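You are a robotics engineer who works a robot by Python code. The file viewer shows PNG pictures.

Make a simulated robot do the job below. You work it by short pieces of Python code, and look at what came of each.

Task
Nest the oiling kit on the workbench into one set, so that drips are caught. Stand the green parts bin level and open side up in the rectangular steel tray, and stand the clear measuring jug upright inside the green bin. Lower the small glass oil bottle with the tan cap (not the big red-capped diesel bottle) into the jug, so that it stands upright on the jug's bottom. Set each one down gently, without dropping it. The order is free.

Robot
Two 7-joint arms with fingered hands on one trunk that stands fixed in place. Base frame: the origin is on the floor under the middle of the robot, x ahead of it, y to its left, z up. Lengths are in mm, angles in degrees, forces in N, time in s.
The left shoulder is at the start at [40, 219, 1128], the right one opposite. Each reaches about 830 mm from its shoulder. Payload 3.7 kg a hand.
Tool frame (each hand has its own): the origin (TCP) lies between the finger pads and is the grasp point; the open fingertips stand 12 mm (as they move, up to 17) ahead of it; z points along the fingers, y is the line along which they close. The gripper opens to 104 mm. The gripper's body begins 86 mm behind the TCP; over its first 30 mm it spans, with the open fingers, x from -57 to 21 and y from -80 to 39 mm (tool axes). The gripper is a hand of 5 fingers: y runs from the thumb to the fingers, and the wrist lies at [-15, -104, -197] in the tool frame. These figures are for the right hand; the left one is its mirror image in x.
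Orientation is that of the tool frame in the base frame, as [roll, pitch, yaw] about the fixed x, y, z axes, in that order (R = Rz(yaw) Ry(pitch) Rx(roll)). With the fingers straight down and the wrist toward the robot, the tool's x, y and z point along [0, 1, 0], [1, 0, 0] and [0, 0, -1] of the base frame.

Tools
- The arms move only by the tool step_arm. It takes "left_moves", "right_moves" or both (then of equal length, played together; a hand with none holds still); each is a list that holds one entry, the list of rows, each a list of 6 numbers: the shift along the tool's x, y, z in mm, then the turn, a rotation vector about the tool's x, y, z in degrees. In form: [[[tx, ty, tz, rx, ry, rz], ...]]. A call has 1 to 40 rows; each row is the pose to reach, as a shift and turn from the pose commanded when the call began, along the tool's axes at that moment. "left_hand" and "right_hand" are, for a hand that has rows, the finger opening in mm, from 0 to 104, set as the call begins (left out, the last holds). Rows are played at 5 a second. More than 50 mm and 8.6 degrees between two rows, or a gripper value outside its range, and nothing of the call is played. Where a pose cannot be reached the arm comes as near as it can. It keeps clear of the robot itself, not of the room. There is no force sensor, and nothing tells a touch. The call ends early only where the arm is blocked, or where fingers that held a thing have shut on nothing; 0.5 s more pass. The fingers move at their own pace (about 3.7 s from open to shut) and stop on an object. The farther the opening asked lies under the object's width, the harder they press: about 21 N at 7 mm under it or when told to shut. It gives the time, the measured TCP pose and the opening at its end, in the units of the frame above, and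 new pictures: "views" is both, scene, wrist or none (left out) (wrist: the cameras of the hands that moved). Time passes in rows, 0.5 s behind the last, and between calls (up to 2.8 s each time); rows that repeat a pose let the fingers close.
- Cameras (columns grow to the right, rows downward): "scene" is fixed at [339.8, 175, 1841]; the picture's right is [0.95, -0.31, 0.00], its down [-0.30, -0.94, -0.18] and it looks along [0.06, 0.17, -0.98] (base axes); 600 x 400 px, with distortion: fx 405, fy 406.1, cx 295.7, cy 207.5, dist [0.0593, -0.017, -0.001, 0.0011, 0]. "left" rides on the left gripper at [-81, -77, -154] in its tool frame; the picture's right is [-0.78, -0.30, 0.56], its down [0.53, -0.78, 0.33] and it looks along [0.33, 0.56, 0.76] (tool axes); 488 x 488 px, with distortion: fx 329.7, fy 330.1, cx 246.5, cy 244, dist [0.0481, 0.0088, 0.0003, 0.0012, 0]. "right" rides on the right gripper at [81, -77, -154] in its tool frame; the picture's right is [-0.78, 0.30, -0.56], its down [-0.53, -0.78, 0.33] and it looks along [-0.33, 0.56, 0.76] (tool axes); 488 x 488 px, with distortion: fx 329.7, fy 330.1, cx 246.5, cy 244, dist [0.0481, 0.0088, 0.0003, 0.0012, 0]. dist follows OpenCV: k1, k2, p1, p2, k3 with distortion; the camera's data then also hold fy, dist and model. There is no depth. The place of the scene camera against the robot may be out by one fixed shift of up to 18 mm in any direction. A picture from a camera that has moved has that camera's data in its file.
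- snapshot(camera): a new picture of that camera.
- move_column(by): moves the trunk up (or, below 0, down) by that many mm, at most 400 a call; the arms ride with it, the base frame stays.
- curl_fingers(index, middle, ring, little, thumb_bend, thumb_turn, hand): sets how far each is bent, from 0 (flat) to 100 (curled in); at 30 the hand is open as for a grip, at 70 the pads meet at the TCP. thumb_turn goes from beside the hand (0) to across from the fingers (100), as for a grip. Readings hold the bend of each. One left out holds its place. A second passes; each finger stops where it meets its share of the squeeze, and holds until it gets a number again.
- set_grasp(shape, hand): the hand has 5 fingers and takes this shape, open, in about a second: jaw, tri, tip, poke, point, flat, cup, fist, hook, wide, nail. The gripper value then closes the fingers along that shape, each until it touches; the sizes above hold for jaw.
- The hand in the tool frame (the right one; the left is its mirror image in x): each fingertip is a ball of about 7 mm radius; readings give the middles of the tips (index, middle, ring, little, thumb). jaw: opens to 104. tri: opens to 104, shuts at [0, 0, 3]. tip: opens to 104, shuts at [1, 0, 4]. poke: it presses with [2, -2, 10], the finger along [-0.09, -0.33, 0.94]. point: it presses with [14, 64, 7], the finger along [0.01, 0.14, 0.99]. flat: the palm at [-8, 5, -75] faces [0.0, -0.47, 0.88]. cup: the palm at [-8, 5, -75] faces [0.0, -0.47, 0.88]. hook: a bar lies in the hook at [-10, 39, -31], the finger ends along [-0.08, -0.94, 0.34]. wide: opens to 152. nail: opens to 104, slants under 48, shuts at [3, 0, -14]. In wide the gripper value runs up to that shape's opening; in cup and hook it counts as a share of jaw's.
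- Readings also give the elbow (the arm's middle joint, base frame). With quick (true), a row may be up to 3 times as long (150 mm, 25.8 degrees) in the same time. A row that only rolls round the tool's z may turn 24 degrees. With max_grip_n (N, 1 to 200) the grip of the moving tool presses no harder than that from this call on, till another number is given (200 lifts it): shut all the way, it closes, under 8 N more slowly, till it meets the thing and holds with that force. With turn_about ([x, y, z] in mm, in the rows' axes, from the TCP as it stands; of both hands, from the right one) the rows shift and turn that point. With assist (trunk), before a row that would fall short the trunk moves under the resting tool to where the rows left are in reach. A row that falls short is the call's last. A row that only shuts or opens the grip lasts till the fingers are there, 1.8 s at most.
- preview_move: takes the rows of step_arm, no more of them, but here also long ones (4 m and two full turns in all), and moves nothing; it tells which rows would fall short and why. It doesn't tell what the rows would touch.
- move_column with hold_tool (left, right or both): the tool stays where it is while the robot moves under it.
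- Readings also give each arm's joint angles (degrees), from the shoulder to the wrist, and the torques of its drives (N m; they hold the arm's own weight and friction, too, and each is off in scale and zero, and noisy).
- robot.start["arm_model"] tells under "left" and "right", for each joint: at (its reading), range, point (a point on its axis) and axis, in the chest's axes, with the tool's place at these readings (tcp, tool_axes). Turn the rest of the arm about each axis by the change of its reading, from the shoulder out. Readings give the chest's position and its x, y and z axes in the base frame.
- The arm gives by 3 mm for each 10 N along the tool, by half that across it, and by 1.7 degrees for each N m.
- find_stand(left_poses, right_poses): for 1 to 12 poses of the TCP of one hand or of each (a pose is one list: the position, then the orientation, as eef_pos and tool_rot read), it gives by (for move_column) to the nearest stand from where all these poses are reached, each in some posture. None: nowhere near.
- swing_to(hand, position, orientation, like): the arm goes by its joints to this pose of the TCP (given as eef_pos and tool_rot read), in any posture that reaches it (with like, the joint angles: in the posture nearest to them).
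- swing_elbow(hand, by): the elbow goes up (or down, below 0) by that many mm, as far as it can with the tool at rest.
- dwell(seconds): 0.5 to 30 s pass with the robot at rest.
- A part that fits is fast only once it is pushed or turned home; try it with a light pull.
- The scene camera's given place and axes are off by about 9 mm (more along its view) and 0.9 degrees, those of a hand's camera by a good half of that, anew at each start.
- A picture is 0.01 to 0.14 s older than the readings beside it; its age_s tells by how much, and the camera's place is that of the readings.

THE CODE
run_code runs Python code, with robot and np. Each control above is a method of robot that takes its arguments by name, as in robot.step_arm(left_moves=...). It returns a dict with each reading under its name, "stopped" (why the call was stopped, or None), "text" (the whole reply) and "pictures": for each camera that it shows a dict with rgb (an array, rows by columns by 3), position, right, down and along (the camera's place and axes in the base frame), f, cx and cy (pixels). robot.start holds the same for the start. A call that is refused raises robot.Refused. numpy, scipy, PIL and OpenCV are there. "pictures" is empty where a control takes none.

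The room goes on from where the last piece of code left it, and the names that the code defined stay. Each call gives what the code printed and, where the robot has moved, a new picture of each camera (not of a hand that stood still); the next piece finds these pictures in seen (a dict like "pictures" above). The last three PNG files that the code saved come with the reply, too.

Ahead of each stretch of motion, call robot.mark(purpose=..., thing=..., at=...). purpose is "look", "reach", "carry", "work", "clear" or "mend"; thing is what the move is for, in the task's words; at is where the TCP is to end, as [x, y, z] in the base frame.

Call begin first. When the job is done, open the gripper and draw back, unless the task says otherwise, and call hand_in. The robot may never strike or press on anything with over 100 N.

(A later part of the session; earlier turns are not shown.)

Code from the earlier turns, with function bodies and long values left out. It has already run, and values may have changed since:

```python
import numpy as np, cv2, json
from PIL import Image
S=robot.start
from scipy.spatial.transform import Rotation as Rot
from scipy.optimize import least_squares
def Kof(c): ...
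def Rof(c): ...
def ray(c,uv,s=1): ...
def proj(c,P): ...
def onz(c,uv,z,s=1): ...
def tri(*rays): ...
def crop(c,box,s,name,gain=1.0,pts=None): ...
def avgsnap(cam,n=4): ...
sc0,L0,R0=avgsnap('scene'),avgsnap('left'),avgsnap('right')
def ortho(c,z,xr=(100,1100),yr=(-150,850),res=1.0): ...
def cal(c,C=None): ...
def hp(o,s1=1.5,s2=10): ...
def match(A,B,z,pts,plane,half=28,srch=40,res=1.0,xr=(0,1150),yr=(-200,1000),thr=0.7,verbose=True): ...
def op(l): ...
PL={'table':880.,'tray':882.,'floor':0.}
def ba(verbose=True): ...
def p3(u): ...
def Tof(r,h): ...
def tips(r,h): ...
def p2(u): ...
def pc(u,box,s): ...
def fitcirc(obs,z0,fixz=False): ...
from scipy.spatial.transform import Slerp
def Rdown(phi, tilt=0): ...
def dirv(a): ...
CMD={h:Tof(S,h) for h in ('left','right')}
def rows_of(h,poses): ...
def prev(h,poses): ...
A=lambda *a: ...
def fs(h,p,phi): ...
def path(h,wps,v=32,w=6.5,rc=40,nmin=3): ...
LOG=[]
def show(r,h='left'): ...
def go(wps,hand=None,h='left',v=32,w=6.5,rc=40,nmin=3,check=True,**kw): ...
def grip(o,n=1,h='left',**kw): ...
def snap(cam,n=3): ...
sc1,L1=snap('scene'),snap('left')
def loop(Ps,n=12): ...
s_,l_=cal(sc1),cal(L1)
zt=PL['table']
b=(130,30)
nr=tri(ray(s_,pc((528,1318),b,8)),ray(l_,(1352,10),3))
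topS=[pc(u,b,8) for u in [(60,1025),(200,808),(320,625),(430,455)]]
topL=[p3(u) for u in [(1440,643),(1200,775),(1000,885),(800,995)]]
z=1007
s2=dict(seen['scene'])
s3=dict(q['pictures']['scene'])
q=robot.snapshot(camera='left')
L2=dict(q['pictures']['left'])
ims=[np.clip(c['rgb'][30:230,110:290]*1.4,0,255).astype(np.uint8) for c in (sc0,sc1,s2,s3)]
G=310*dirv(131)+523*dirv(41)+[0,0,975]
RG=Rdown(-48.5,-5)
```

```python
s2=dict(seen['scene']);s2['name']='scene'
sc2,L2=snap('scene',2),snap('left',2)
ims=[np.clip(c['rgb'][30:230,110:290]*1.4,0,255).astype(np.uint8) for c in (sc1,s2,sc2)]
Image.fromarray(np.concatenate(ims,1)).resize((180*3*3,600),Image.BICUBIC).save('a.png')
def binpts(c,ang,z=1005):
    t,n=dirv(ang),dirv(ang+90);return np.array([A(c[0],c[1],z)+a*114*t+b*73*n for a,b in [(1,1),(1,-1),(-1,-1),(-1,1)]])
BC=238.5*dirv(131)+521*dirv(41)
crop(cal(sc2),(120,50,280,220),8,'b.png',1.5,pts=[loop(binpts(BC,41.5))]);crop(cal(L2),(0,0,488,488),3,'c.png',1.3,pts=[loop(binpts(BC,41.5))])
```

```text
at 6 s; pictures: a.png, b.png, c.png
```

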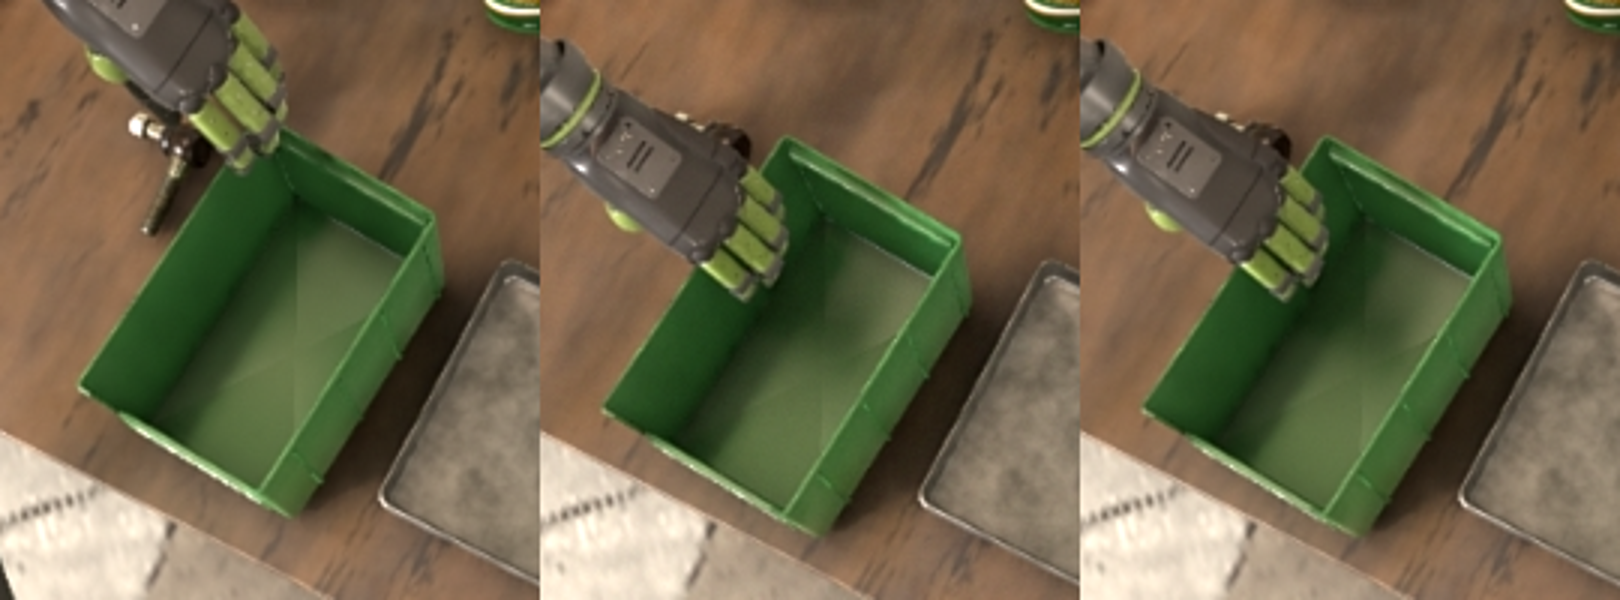

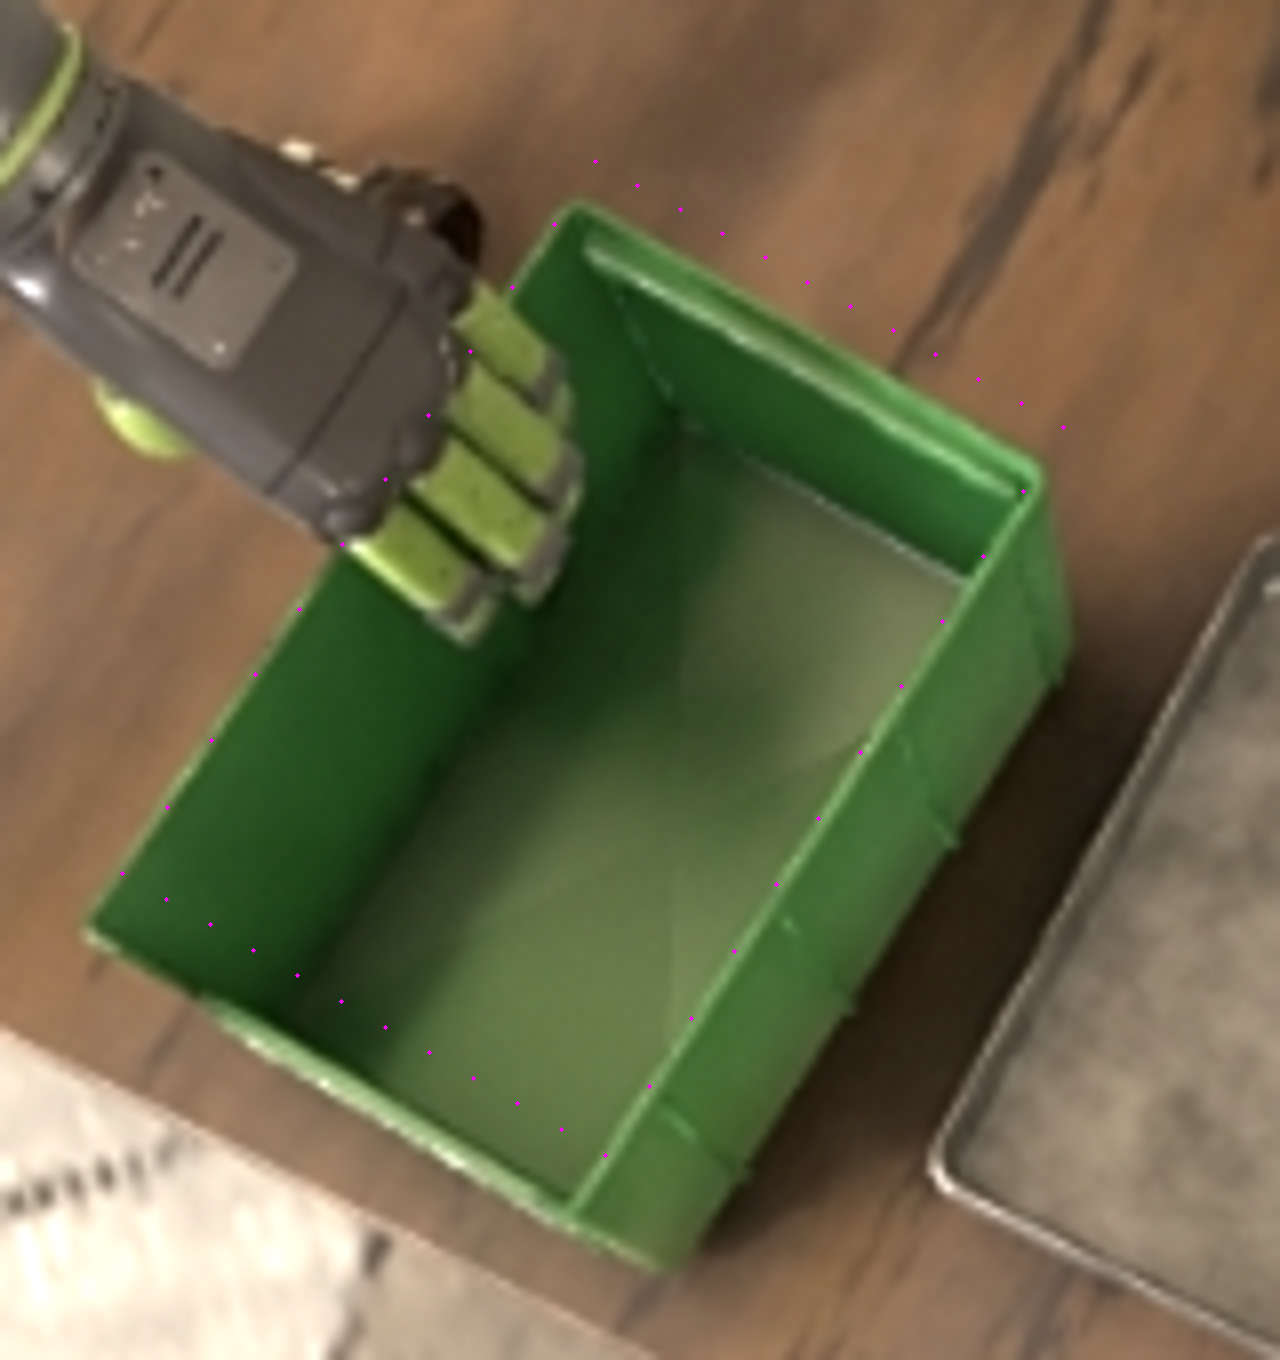

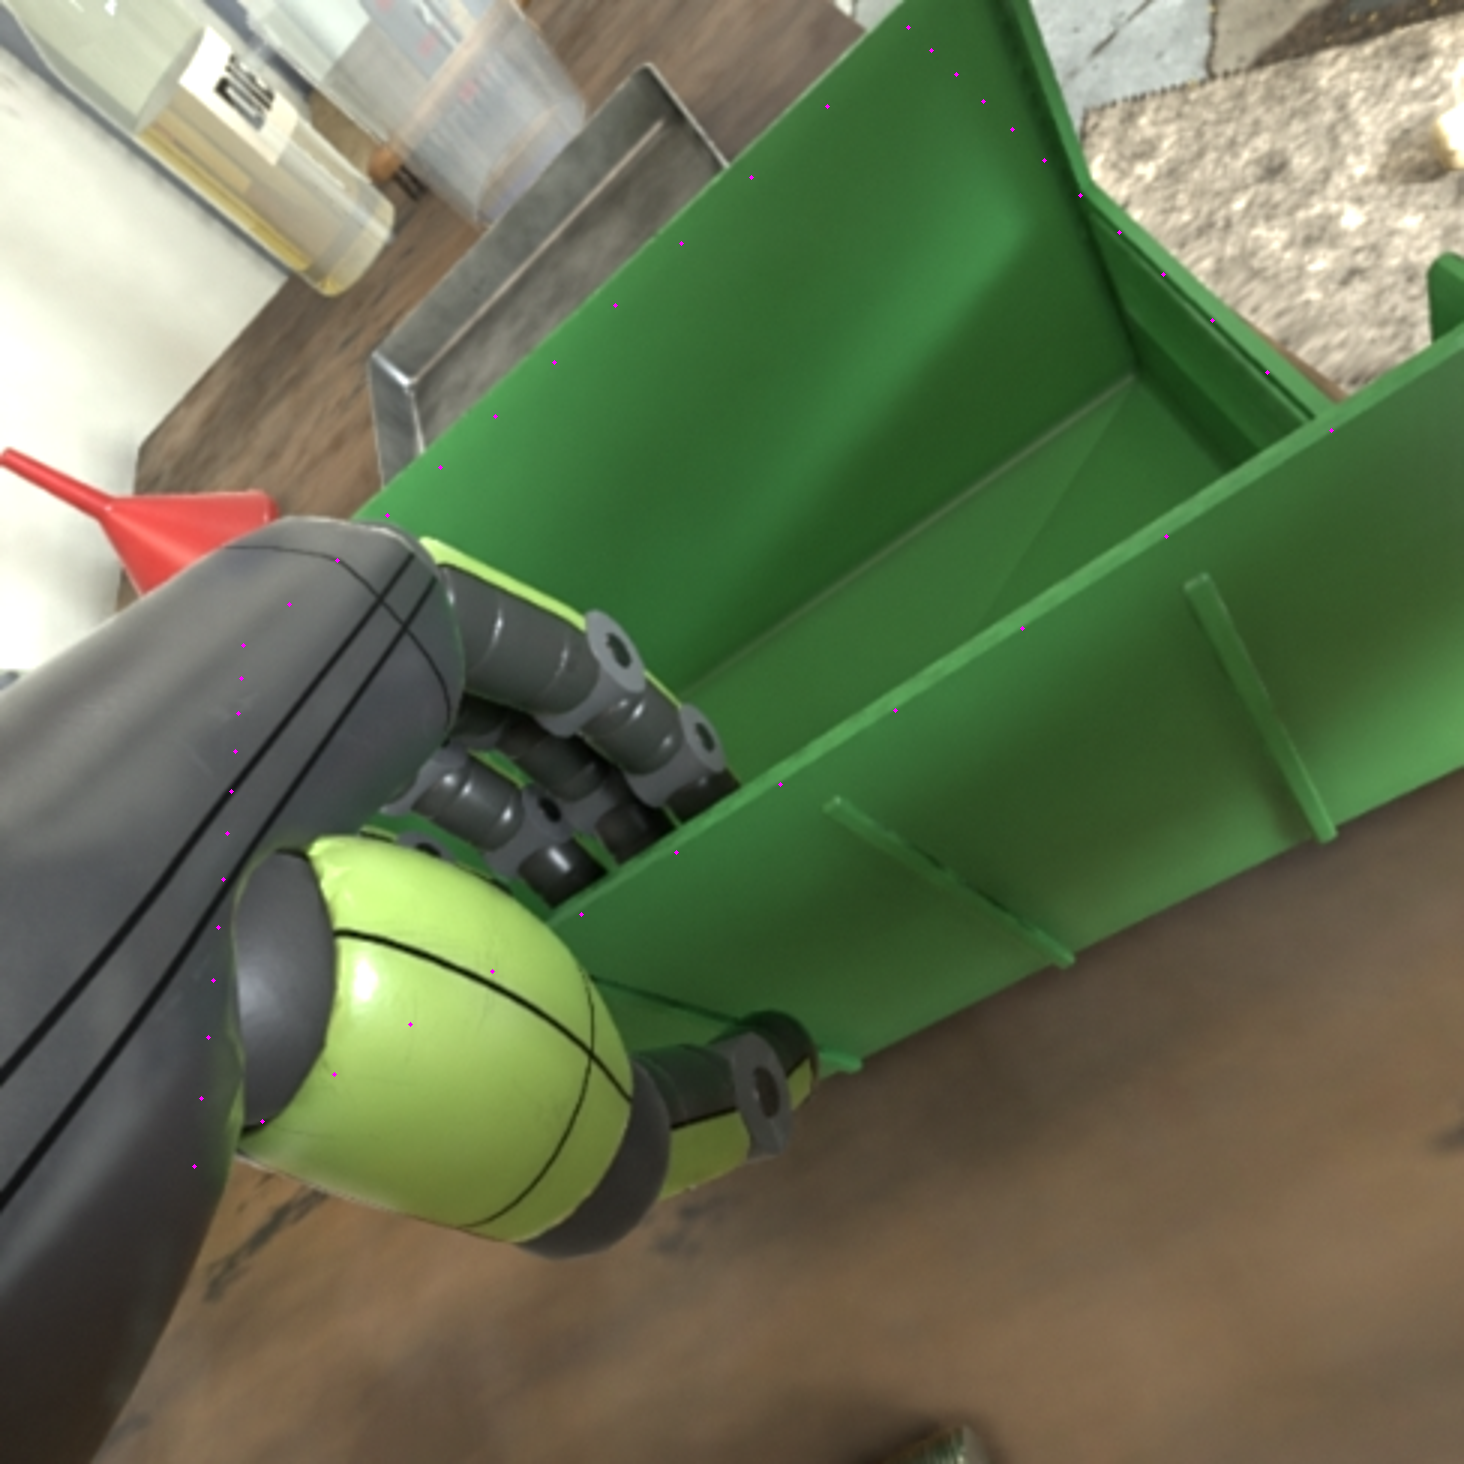

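```python
G=CMD['left'][0]-18*dirv(41.5)
robot.mark(purpose='reach',thing='green parts bin',at=G.tolist())
rows=rows_of('left',[(G+7*dirv(41.5),RG)]+[(G,RG)]*7)
r=robot.step_arm(left_moves=[rows],left_hand=0);CMD['left']=(G,RG);LOG.append(r);show(r)
sc2,L2=snap('scene',2),snap('left',2)
BC=238*dirv(131)+503*dirv(41)
crop(cal(sc2),(120,50,280,220),6,'b.png',1.5,pts=[loop(binpts(BC,41.5,1006))]);crop(cal(L2),(0,0,488,488),3,'c.png',1.3,pts=[loop(binpts(BC,41.5,1006))])
```

```text
t 7.9 stopped None
  eef_pos [177.1, 564.5, 976.6]
  tool_rot [175.2, 0.0, 41.5]
  grip_width 0.8
  bend [70.0, 71.0, 71.0, 71.0, 70.0, 100.0]
  fingertips [[-5.7, 5.3, 4.5], [11.6, 6.1, 2.8], [28.3, 4.4, 0.4], [42.8, 5.1, -11.8], [-0.5, -6.2, 2.4]]
  joint angles [-47.0, 55.5, 86.5, 93.2, 110.4, -111.4, -64.9]
  joint torques [-0.35, 10.87, 4.23, 1.39, 0.89, 0.53, 0.13]
  elbow [-77.4, 491.0, 1015.7]
  chest [-0.8, 4.2, 1127.3] cmd [177.9 565.2 975. ]
at 8 s; pictures: scene, left, b.png, c.png
```

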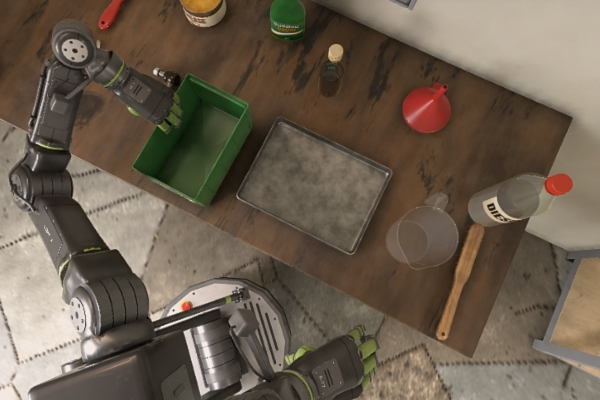

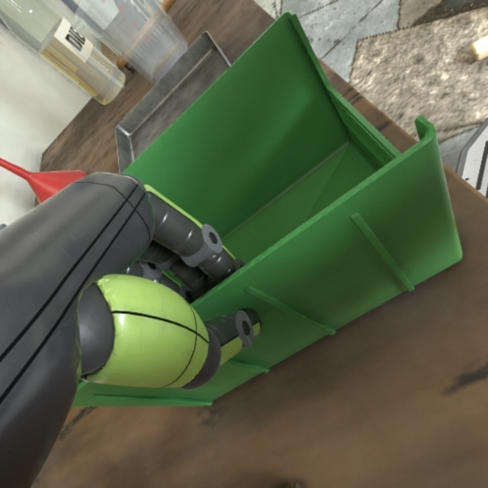

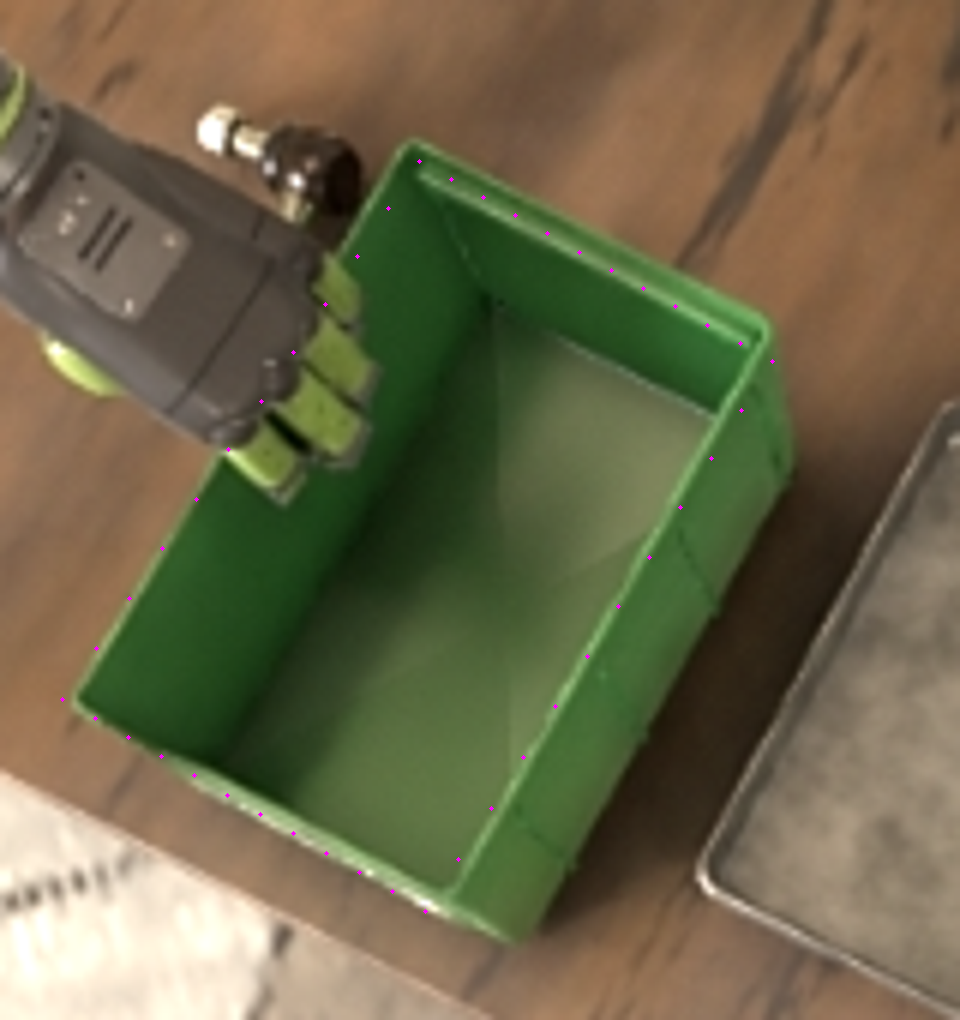

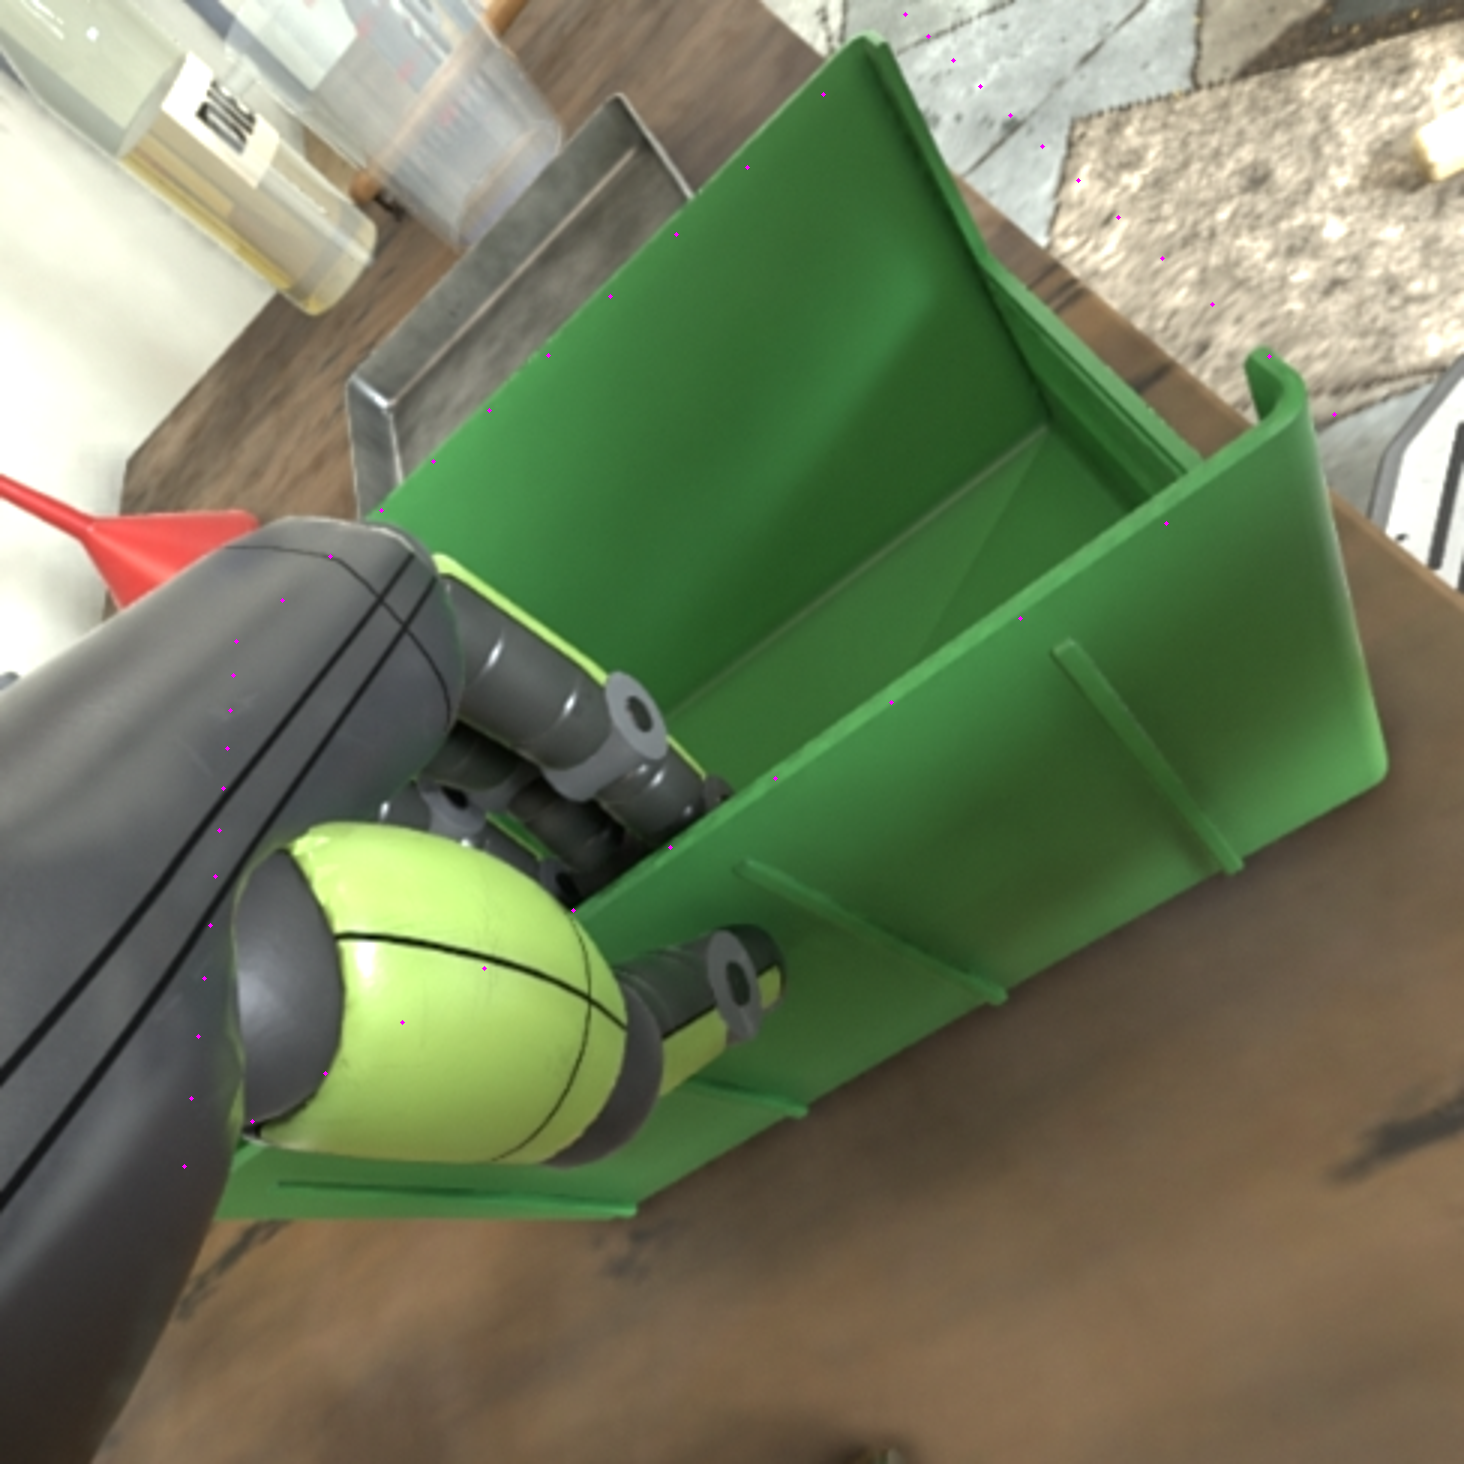

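```python
rg=r;Lg=L2;scg=sc2
robot.mark(purpose='carry',thing='green parts bin',at=[401,303,978])
r=go([(G+[0,0,30],RG),(G+[10,0,68],Rdown(-45,-5))],v=18,rc=20)
sc3,L3=snap('scene',2),snap('left',2)
Image.fromarray(np.clip(0.65*(Lg['rgb']+L3['rgb']),0,255).astype(np.uint8)).resize((976,976),Image.BICUBIC).save('a.png')
crop(cal(L3),(0,0,488,488),3,'c.png',1.3);crop(cal(sc3),(120,40,280,210),8,'b.png',1.5)
```

```text
t 9.6 stopped None
  eef_pos [185.9, 562.9, 1043.7]
  tool_rot [175.1, 0.1, 45.0]
  grip_width 0.9
  bend [69.0, 71.0, 71.0, 71.0, 70.0, 100.0]
  fingertips [[-6.6, 8.1, 4.3], [10.3, 5.0, 2.7], [26.5, 2.3, -0.7], [42.1, 3.6, -12.0], [-3.8, -5.7, 1.6]]
  joint angles [-47.9, 62.5, 95.7, 91.2, 113.3, -115.3, -54.2]
  joint torques [0.25, 12.13, 4.63, 0.82, 1.14, 0.84, 0.04]
  elbow [-55.5, 509.2, 1045.3]
  chest [-0.6, 4.5, 1127.8] cmd [ 187.9  565.2 1043. ]
at 10 s; pictures: scene, left, a.png, c.png, b.png
```

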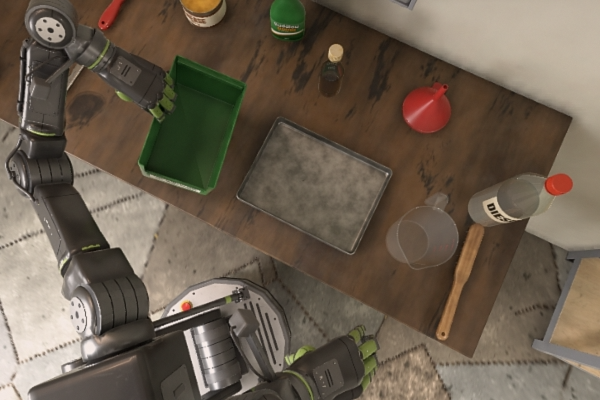

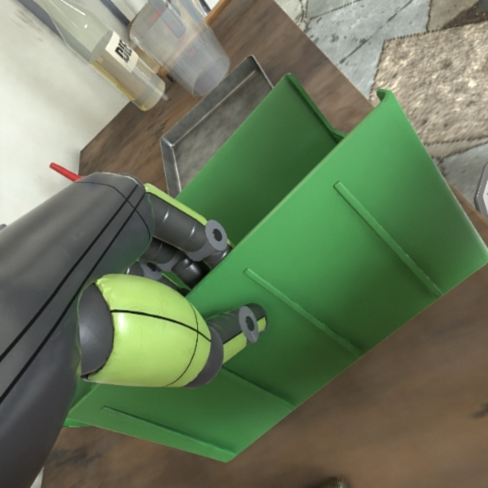

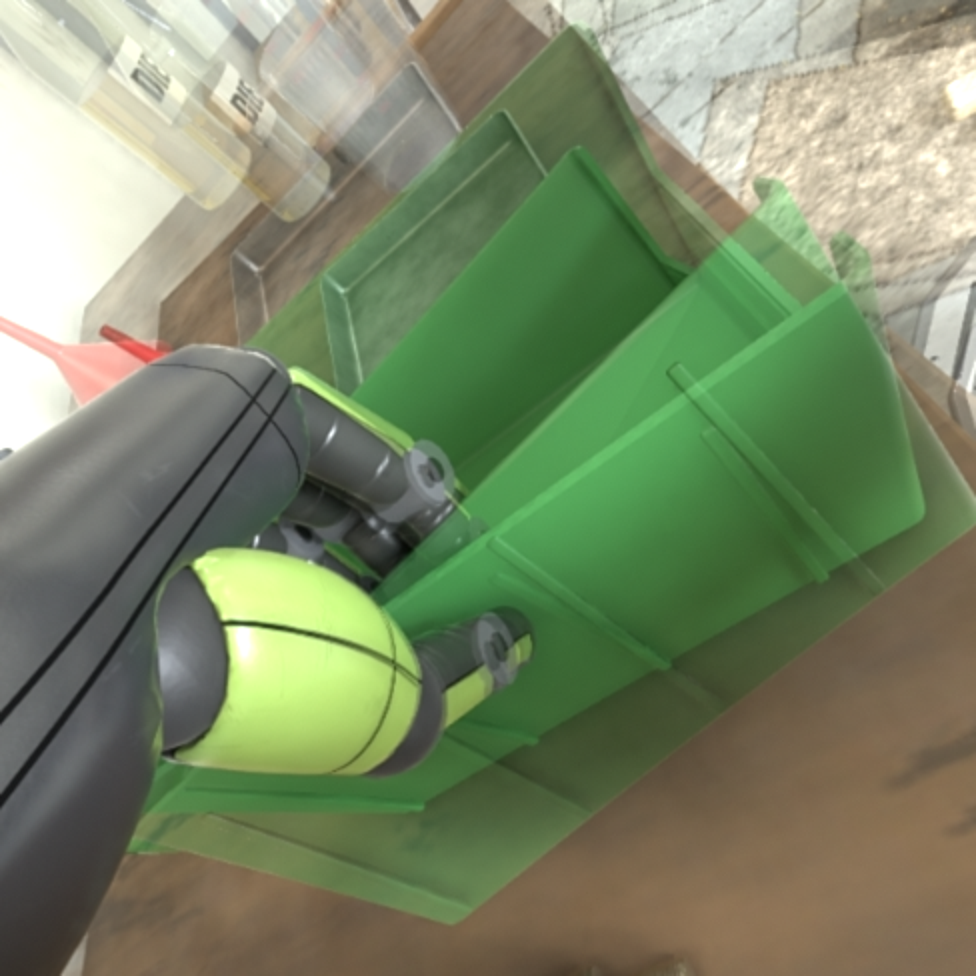

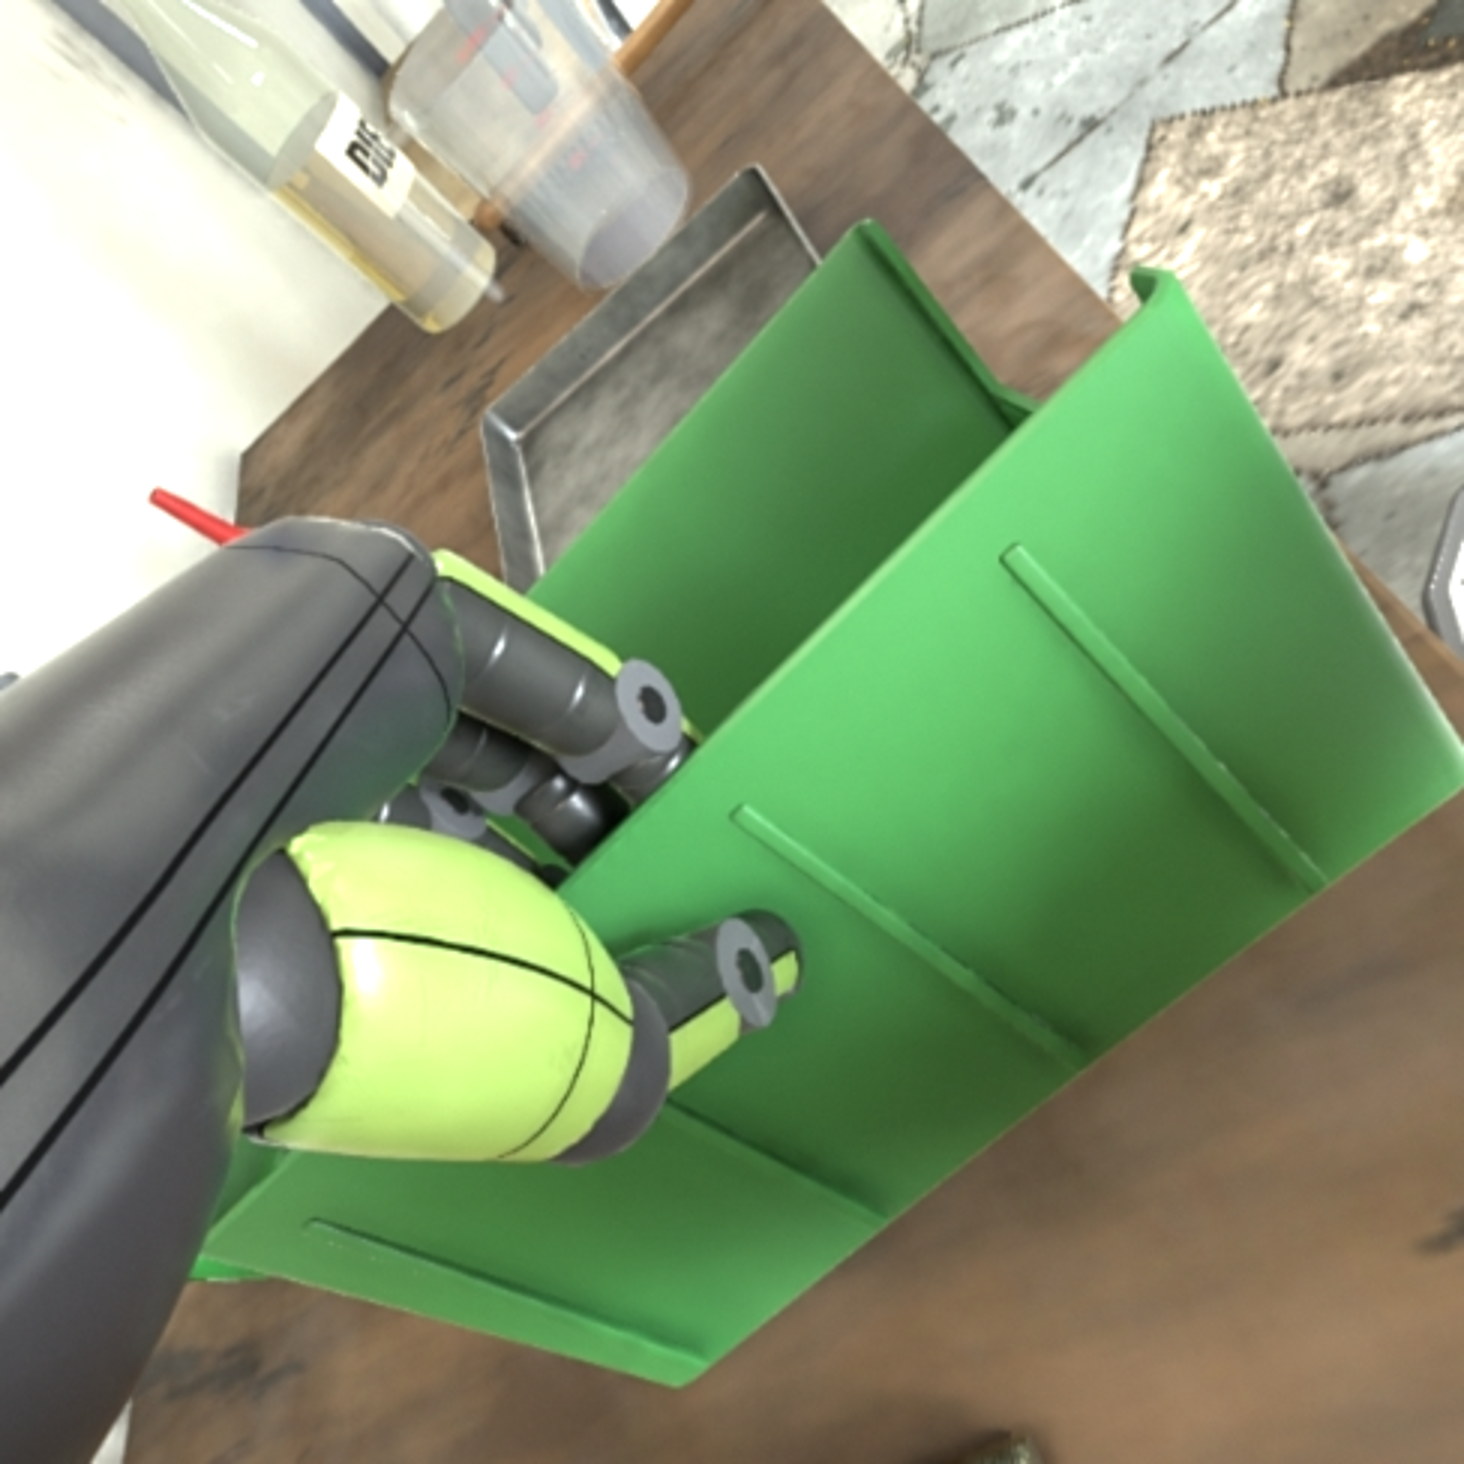

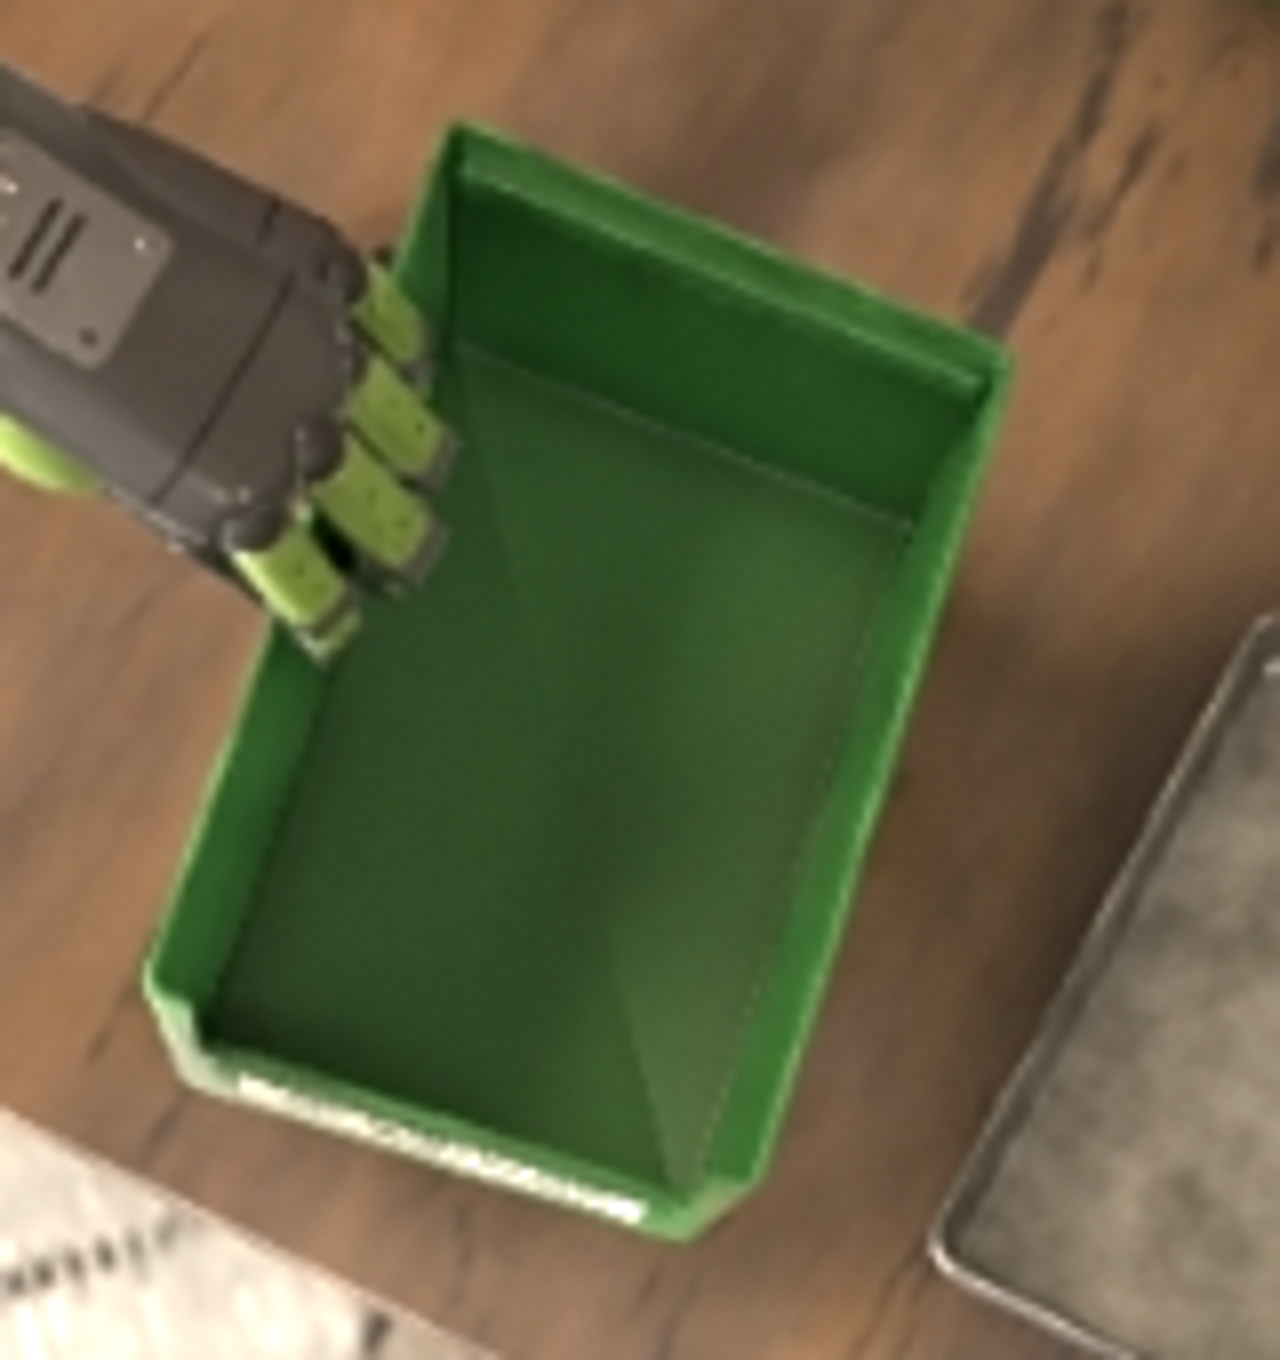

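```python
def model(sh):
    a,b,H,a0,b0,r0,dr,zr=sh
    m=dict(FLt=(a,b,H),FRt=(a,-b,H),NLt=(-a,b,H),NRt=(-a,-b,H),FLb=(a0,b0,0),FRb=(a0,-b0,0),NLb=(-a0,b0,0),NRb=(-a0,-b0,0))
    for i in range(4):
        m['rt%d'%i]=(r0+dr*i,b+2,zr);m['rb%d'%i]=(r0+dr*i,b0+2,2)
    return {k:np.array(v,float) for k,v in m.items()}
def Tx(x): return x[:3],Rot.from_euler('xyz',x[3:6],degrees=True).as_matrix()
og=[(cal(Lg),k,p3(u)) for k,u in dict(NRt=(872,33),NLt=(1303,392),NLb=(1387,775),rt0=(1063,645),rt1=(742,864),rt3=(280,1186),rb0=(1236,868),rb1=(1002,997),rb2=(804,1111),rb3=(634,1210)).items()]
og+=[(cal(scg),k,pc(u,(120,50),6)) for k,u in dict(FLt=(410,140),FRt=(772,322),NLt=(72,708),NRt=(445,912),NRb=(518,943)).items()]
o3=[(cal(L3),k,p3(u)) for k,u in dict(NRt=(870,220),NLt=(1172,275),NLb=(1470,775),FLb=(680,1386),rt0=(1010,550),rt1=(737,812),rt3=(308,1225),rb0=(1322,886),rb1=(1082,1066),rb2=(882,1224),rb3=(705,1365)).items()]
o3+=[(cal(sc3),k,pc(u,(120,40),8)) for k,u in dict(FLt=(455,122),FRt=(1012,355),NLt=(143,985),NRt=(757,1188)).items()]
def res(o,x,m):
    p,Rm=Tx(x);return np.concatenate([proj(c,p+Rm@m[k])[0]-u for c,k,u in o])
def f(x):
    m=model(x[12:]);return np.r_[res(og,x[:6],m),res(o3,x[6:12],m),(x[2]-PL['table'])/2]
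s=least_squares(f,np.r_[224,510,884,0,0,44,220,520,930,20,0,55,114,73,122,113,72,-76,59.5,105])
print(s.x,abs(s.fun).max());SH=s.x[12:];BM=model(SH)
pb,Rb=Tx(s.x[6:12]);ph,Rh=Tof(r,'left')
for k in ('FLb','FRb','NLb','NRb'):print(k,pb+Rb@BM[k])
hp_b=Rb.T@(ph-pb);hR_b=Rb.T@Rh;print('tcp in bin',hp_b)
p1,R1=Tx(s.x[:6]);print('tcp in bin at grasp',R1.T@(Tof(rg,'left')[0]-p1))
s_=cal(sc3);TC=np.array([onz(s_,u,912,3) for u in [(835,351),(1175,513),(1057,763),(710,590)]]);print(TC,TC.mean(0))
Rt=Rot.from_euler('z',135.2,degrees=True).as_matrix();pt=np.r_[TC.mean(0)[:2],PL['tray']]
print(pt+Rt@hp_b,Rot.from_matrix(Rt@hR_b).as_euler('xyz',degrees=True))
```

```text
[227.1 514.5 885.    0.2   0.2  44.  213.3 536.2 936.1  18.3   2.5  56.1
 117.   72.5 120.8 111.5  72.  -77.8  59.6 107.9] 2.12371731062629
FLb [219.3 667.7 953.8]
FRb [331.7 589.7 908.5]
NLb [ 95.  482.8 963.7]
NRb [207.4 404.8 918.4]
tcp in bin [ 2.  69.6 90.5]
tcp in bin at grasp [-1.6 71.1 91.3]
[[421.6 533.  912. ]
 [630.9 326.2 912. ]
 [479.7 173.9 912. ]
 [271.7 381.1 912. ]] [451.  353.5 912. ]
[400.5 305.6 976.5] [157.5  -5.7 125.4]
at 10 s; pictures: none, as the robot has not moved
```

```python
pt=A(453,355.5,PL['tray'])
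Pend=pt+Rt@hp_b;Rend=Rt@hR_b
def mixR(a,b,t): return Slerp([0,1],Rot.from_matrix([a,b]))(t).as_matrix()
p0,Ra=CMD['left']
wps=[(p0+0.2*(Pend-p0)*[1,1,0]+[0,0,25],mixR(Ra,Rend,0.2)),(Pend+[0,0,60],Rend)]
for p,Rm in path('left',wps,v=28,w=6):
    Rb_=Rm@hR_b.T;pb_=p-Rb_@hp_b
    print(p,Rot.from_matrix(Rb_).as_euler('xyz',degrees=True),round(min((pb_+Rb_@BM[k])[2] for k in ('FLb','FRb','NLb','NRb'))))
robot.mark(purpose='carry',thing='green parts bin',at=Pend.tolist())
r=go(wps,v=28,w=6)
sc4,L4,R4=snap('scene',2),snap('left',2),snap('right',2)
ph,Rh=Tof(r,'left');Rb=Rh@hR_b.T;pb=ph-Rb@hp_b
pts=[np.array([pb+Rb@v for v in BM.values()])]
crop(cal(L4),(0,0,488,488),3,'c.png',1.3,pts);crop(cal(sc4),(220,90,410,270),7,'b.png',1.5,pts);crop(cal(R4),(0,0,250,300),4,'a.png',1.3,pts)
```

```text
[ 193.  559. 1046.] [17.9  2.1 57.9] 912
[ 203.2  546.8 1051.9] [17.2  1.5 61.7] 921
[ 218.5  528.4 1059.7] [16.1  0.6 67.3] 932
[ 233.9  509.9 1063.9] [14.9 -0.2 72.9] 940
[ 249.2  491.5 1064.4] [13.6 -0.9 78.5] 941
[ 264.5  473.1 1061.8] [12.3 -1.4 84.2] 940
[ 279.8  454.7 1059. ] [10.9 -1.8 89.9] 940
[ 295.2  436.3 1056.2] [ 9.5 -2.  95.5] 939
[ 310.5  417.9 1053.4] [  8.1  -2.2 101.2] 940
[ 325.8  399.5 1050.6] [  6.7  -2.2 106.9] 940
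[ 341.2  381.1 1047.7] [  5.3  -2.  112.6] 941
[ 356.5  362.7 1044.9] [  3.9  -1.7 118.3] 942
[ 371.8  344.3 1042.1] [  2.5  -1.3 123.9] 943
[ 387.2  325.9 1039.3] [  1.2  -0.7 129.6] 944
[ 397.4  313.7 1037.4] [  0.4  -0.2 133.3] 945
[ 402.5  307.5 1036.5] [  0.    0.  135.2] 946
Traceback (most recent call last):
  File "code20", line 11, in <module>
    r=go(wps,v=28,w=6)
  File "code10", line 21, in go
    if 'every row is in reach' not in t: raise RuntimeError(t)
                                         ^^^^^^^^^^^^^^^^^^^^^
RuntimeError: left hand would fall short: row 10, 11, 12, 13, 14, 15, 16 (row 10: joint 4 at its end (1 is at the shoulder); short by 5.0 mm and 1.0 degrees; another posture of the arm reaches the last pose; with assist the robot looks for a place from which the rows are in reach)
left fingertips at the last pose, as now bent (base frame): [[413.0, 306.0, 1036.0], [400.0, 318.0, 1037.0], [388.0, 330.0, 1042.0], [377.0, 339.0, 1054.0], [399.0, 302.0, 1033.0]]
at 10 s; pictures: scene
```

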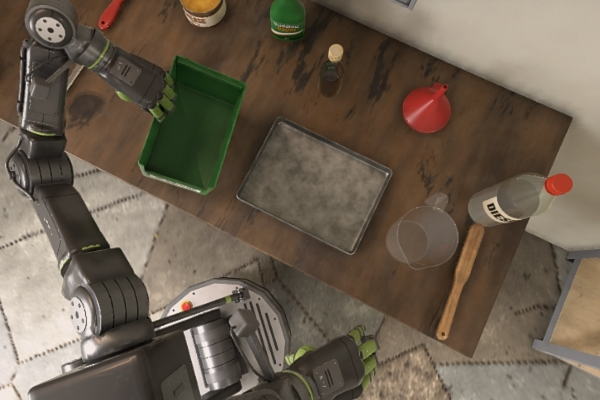

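```python
AM=S['arm_model']['left']
def fk(q):
    Rm=np.eye(3);t=np.zeros(3);J=[]
    for i in range(7):
        a=np.array(AM['axis'][i]);p=np.array(AM['point'][i]);J.append(Rm@p+t)
        Ri=Rot.from_rotvec(a/np.linalg.norm(a)*np.radians(q[i]-AM['at'][i])).as_matrix()
        t=Rm@(p-Ri@p)+t;Rm=Rm@Ri
    return Rm@np.array(AM['tcp'])+t,Rm@np.array(AM['tool_axes']).T,np.array(J)
r=LOG[-1]
print(fk(r['left_joint angles'])[0]+r['chest position'],r['left_eef_pos'])
W=A(15,-104,-197);SHO=A(39.3,216.6,1.1)
for q4 in (130,135,138,140,142,144):
    p,Rm,J=fk([0,60,60,q4,0,0,0]);print(q4,np.linalg.norm(p+Rm@W-SHO))
sho=SHO+r['chest position']
for p,Rm in path('left',wps+[(Pend,Rend)],v=28,w=6):print(p+Rm@W,np.linalg.norm(p+Rm@W-sho).round())
```

```text
[ 184.4  563.1 1047.9] [185.9, 562.9, 1043.7]
130 294.9503322390908
135 271.3737822370974
138 256.9865212904368
140 247.3012958428019
142 237.54507542488204
144 227.72138904198076
[ 113.6  652.  1232.8] 450.0
[ 114.9  633.3 1237.8] 433.0
[ 117.8  604.1 1243.7] 408.0
[ 121.9  573.8 1245.6] 381.0
[ 127.2  542.4 1243.4] 352.0
[ 133.9  510.  1237.9] 323.0
[ 142.1  476.9 1231.9] 294.0
[ 151.8  443.1 1225.6] 267.0
[ 163.2  408.8 1219.2] 243.0
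[ 176.2  374.3 1212.6] 222.0
[ 190.9  339.5 1205.8] 208.0
[ 207.3  304.9 1199. ] 201.0
[ 225.4  270.4 1192.1] 203.0
[ 243.3  239.2 1183.4] 213.0
[ 255.9  218.9 1168.3] 221.0
[ 262.4  208.8 1147. ] 225.0
[ 262.4  208.8 1128.7] 224.0
[ 262.4  208.8 1119.6] 224.0
at 10 s; pictures: none, as the robot has not moved
```

```python
pt=A(451,353.5,PL['tray'])+7*dirv(45)+10*dirv(-45)
Pend=pt+Rt@hp_b;Rend=Rot.from_euler('xyz',[5,0,135.2],degrees=True).as_matrix()@hR_b
wps=[(A(255,528,1068),mixR(Ra,Rend,0.18)),(A(350,450,1062),mixR(Ra,Rend,0.52)),(Pend+[0,0,66],Rend)]
for p,Rm in path('left',wps,v=28,w=6,rc=60)+[(Pend,Rend)]:
    Rb_=Rm@hR_b.T;pb_=p-Rb_@hp_b
    print(p,round(min((pb_+Rb_@BM[k])[2] for k in ('FLb','FRb','NLb','NRb'))),np.linalg.norm(p+Rm@W-sho).round(),np.linalg.norm((pb_+Rb_@BM['FRt'])[:2]-[569,578]).round())
robot.mark(purpose='carry',thing='green parts bin',at=Pend.tolist())
r=go(wps,v=28,w=6,rc=60)
sc4,L4,R4=snap('scene',2),snap('left',2),snap('right',2)
ph,Rh=Tof(r,'left');Rb=Rh@hR_b.T;pb=ph-Rb@hp_b
pts=[np.array([pb+Rb@v for v in BM.values()])]
crop(cal(L4),(0,0,488,488),3,'c.png',1.3,pts);crop(cal(sc4),(220,90,410,270),7,'b.png',1.5,pts);crop(cal(R4),(0,0,250,300),4,'a.png',1.3,pts)
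```

```text
[ 195.5  560.9 1045.9] 912 452.0 190.0
[ 210.9  552.4 1051.6] 919 442.0 176.0
[ 233.6  538.9 1058.4] 928 425.0 157.0
[ 255.6  524.2 1062.6] 935 406.0 140.0
[ 277.1  508.8 1065. ] 940 386.0 125.0
[ 298.2  492.5 1065.2] 942 364.0 112.0
[ 318.1  475.2 1063.9] 942 341.0 103.0
[ 335.6  456.6 1062.1] 941 319.0 97.0
[ 350.8  436.9 1059.9] 941 296.0 95.0
[ 363.6  415.9 1057.4] 941 276.0 98.0
[ 374.   393.7 1054.5] 940 257.0 106.0
[ 383.6  371.2 1051.5] 940 245.0 117.0
[ 393.3  348.6 1048.5] 940 239.0 130.0
[ 402.9  326.  1045.5] 940 242.0 146.0
[ 409.3  310.9 1043.5] 940 249.0 158.0
[ 412.5  303.4 1042.5] 940 253.0 164.0
[412.5 303.4 976.5] 874 243.0 164.0
t 13.9 stopped None
  eef_pos [412.3, 304.3, 1042.7]
  tool_rot [162.3, -4.9, 124.7]
  grip_width 0.1
  bend [70.0, 71.0, 71.0, 71.0, 70.0, 100.0]
  fingertips [[-6.6, 7.3, 4.4], [10.7, 5.6, 2.6], [27.8, 2.7, 0.0], [41.8, 5.0, -12.9], [-1.3, -6.7, 3.4]]
  joint angles [-44.5, 121.2, 58.1, 139.4, 59.9, -100.0, 104.6]
  joint torques [10.38, 5.55, 5.24, -3.32, -1.51, -0.67, 0.03]
  elbow [171.8, 482.0, 1249.0]
  chest [2.0, 3.1, 1126.8] cmd [ 412.5  303.4 1042.5]
at 14 s; pictures: scene, left, c.png, b.png, a.png
```

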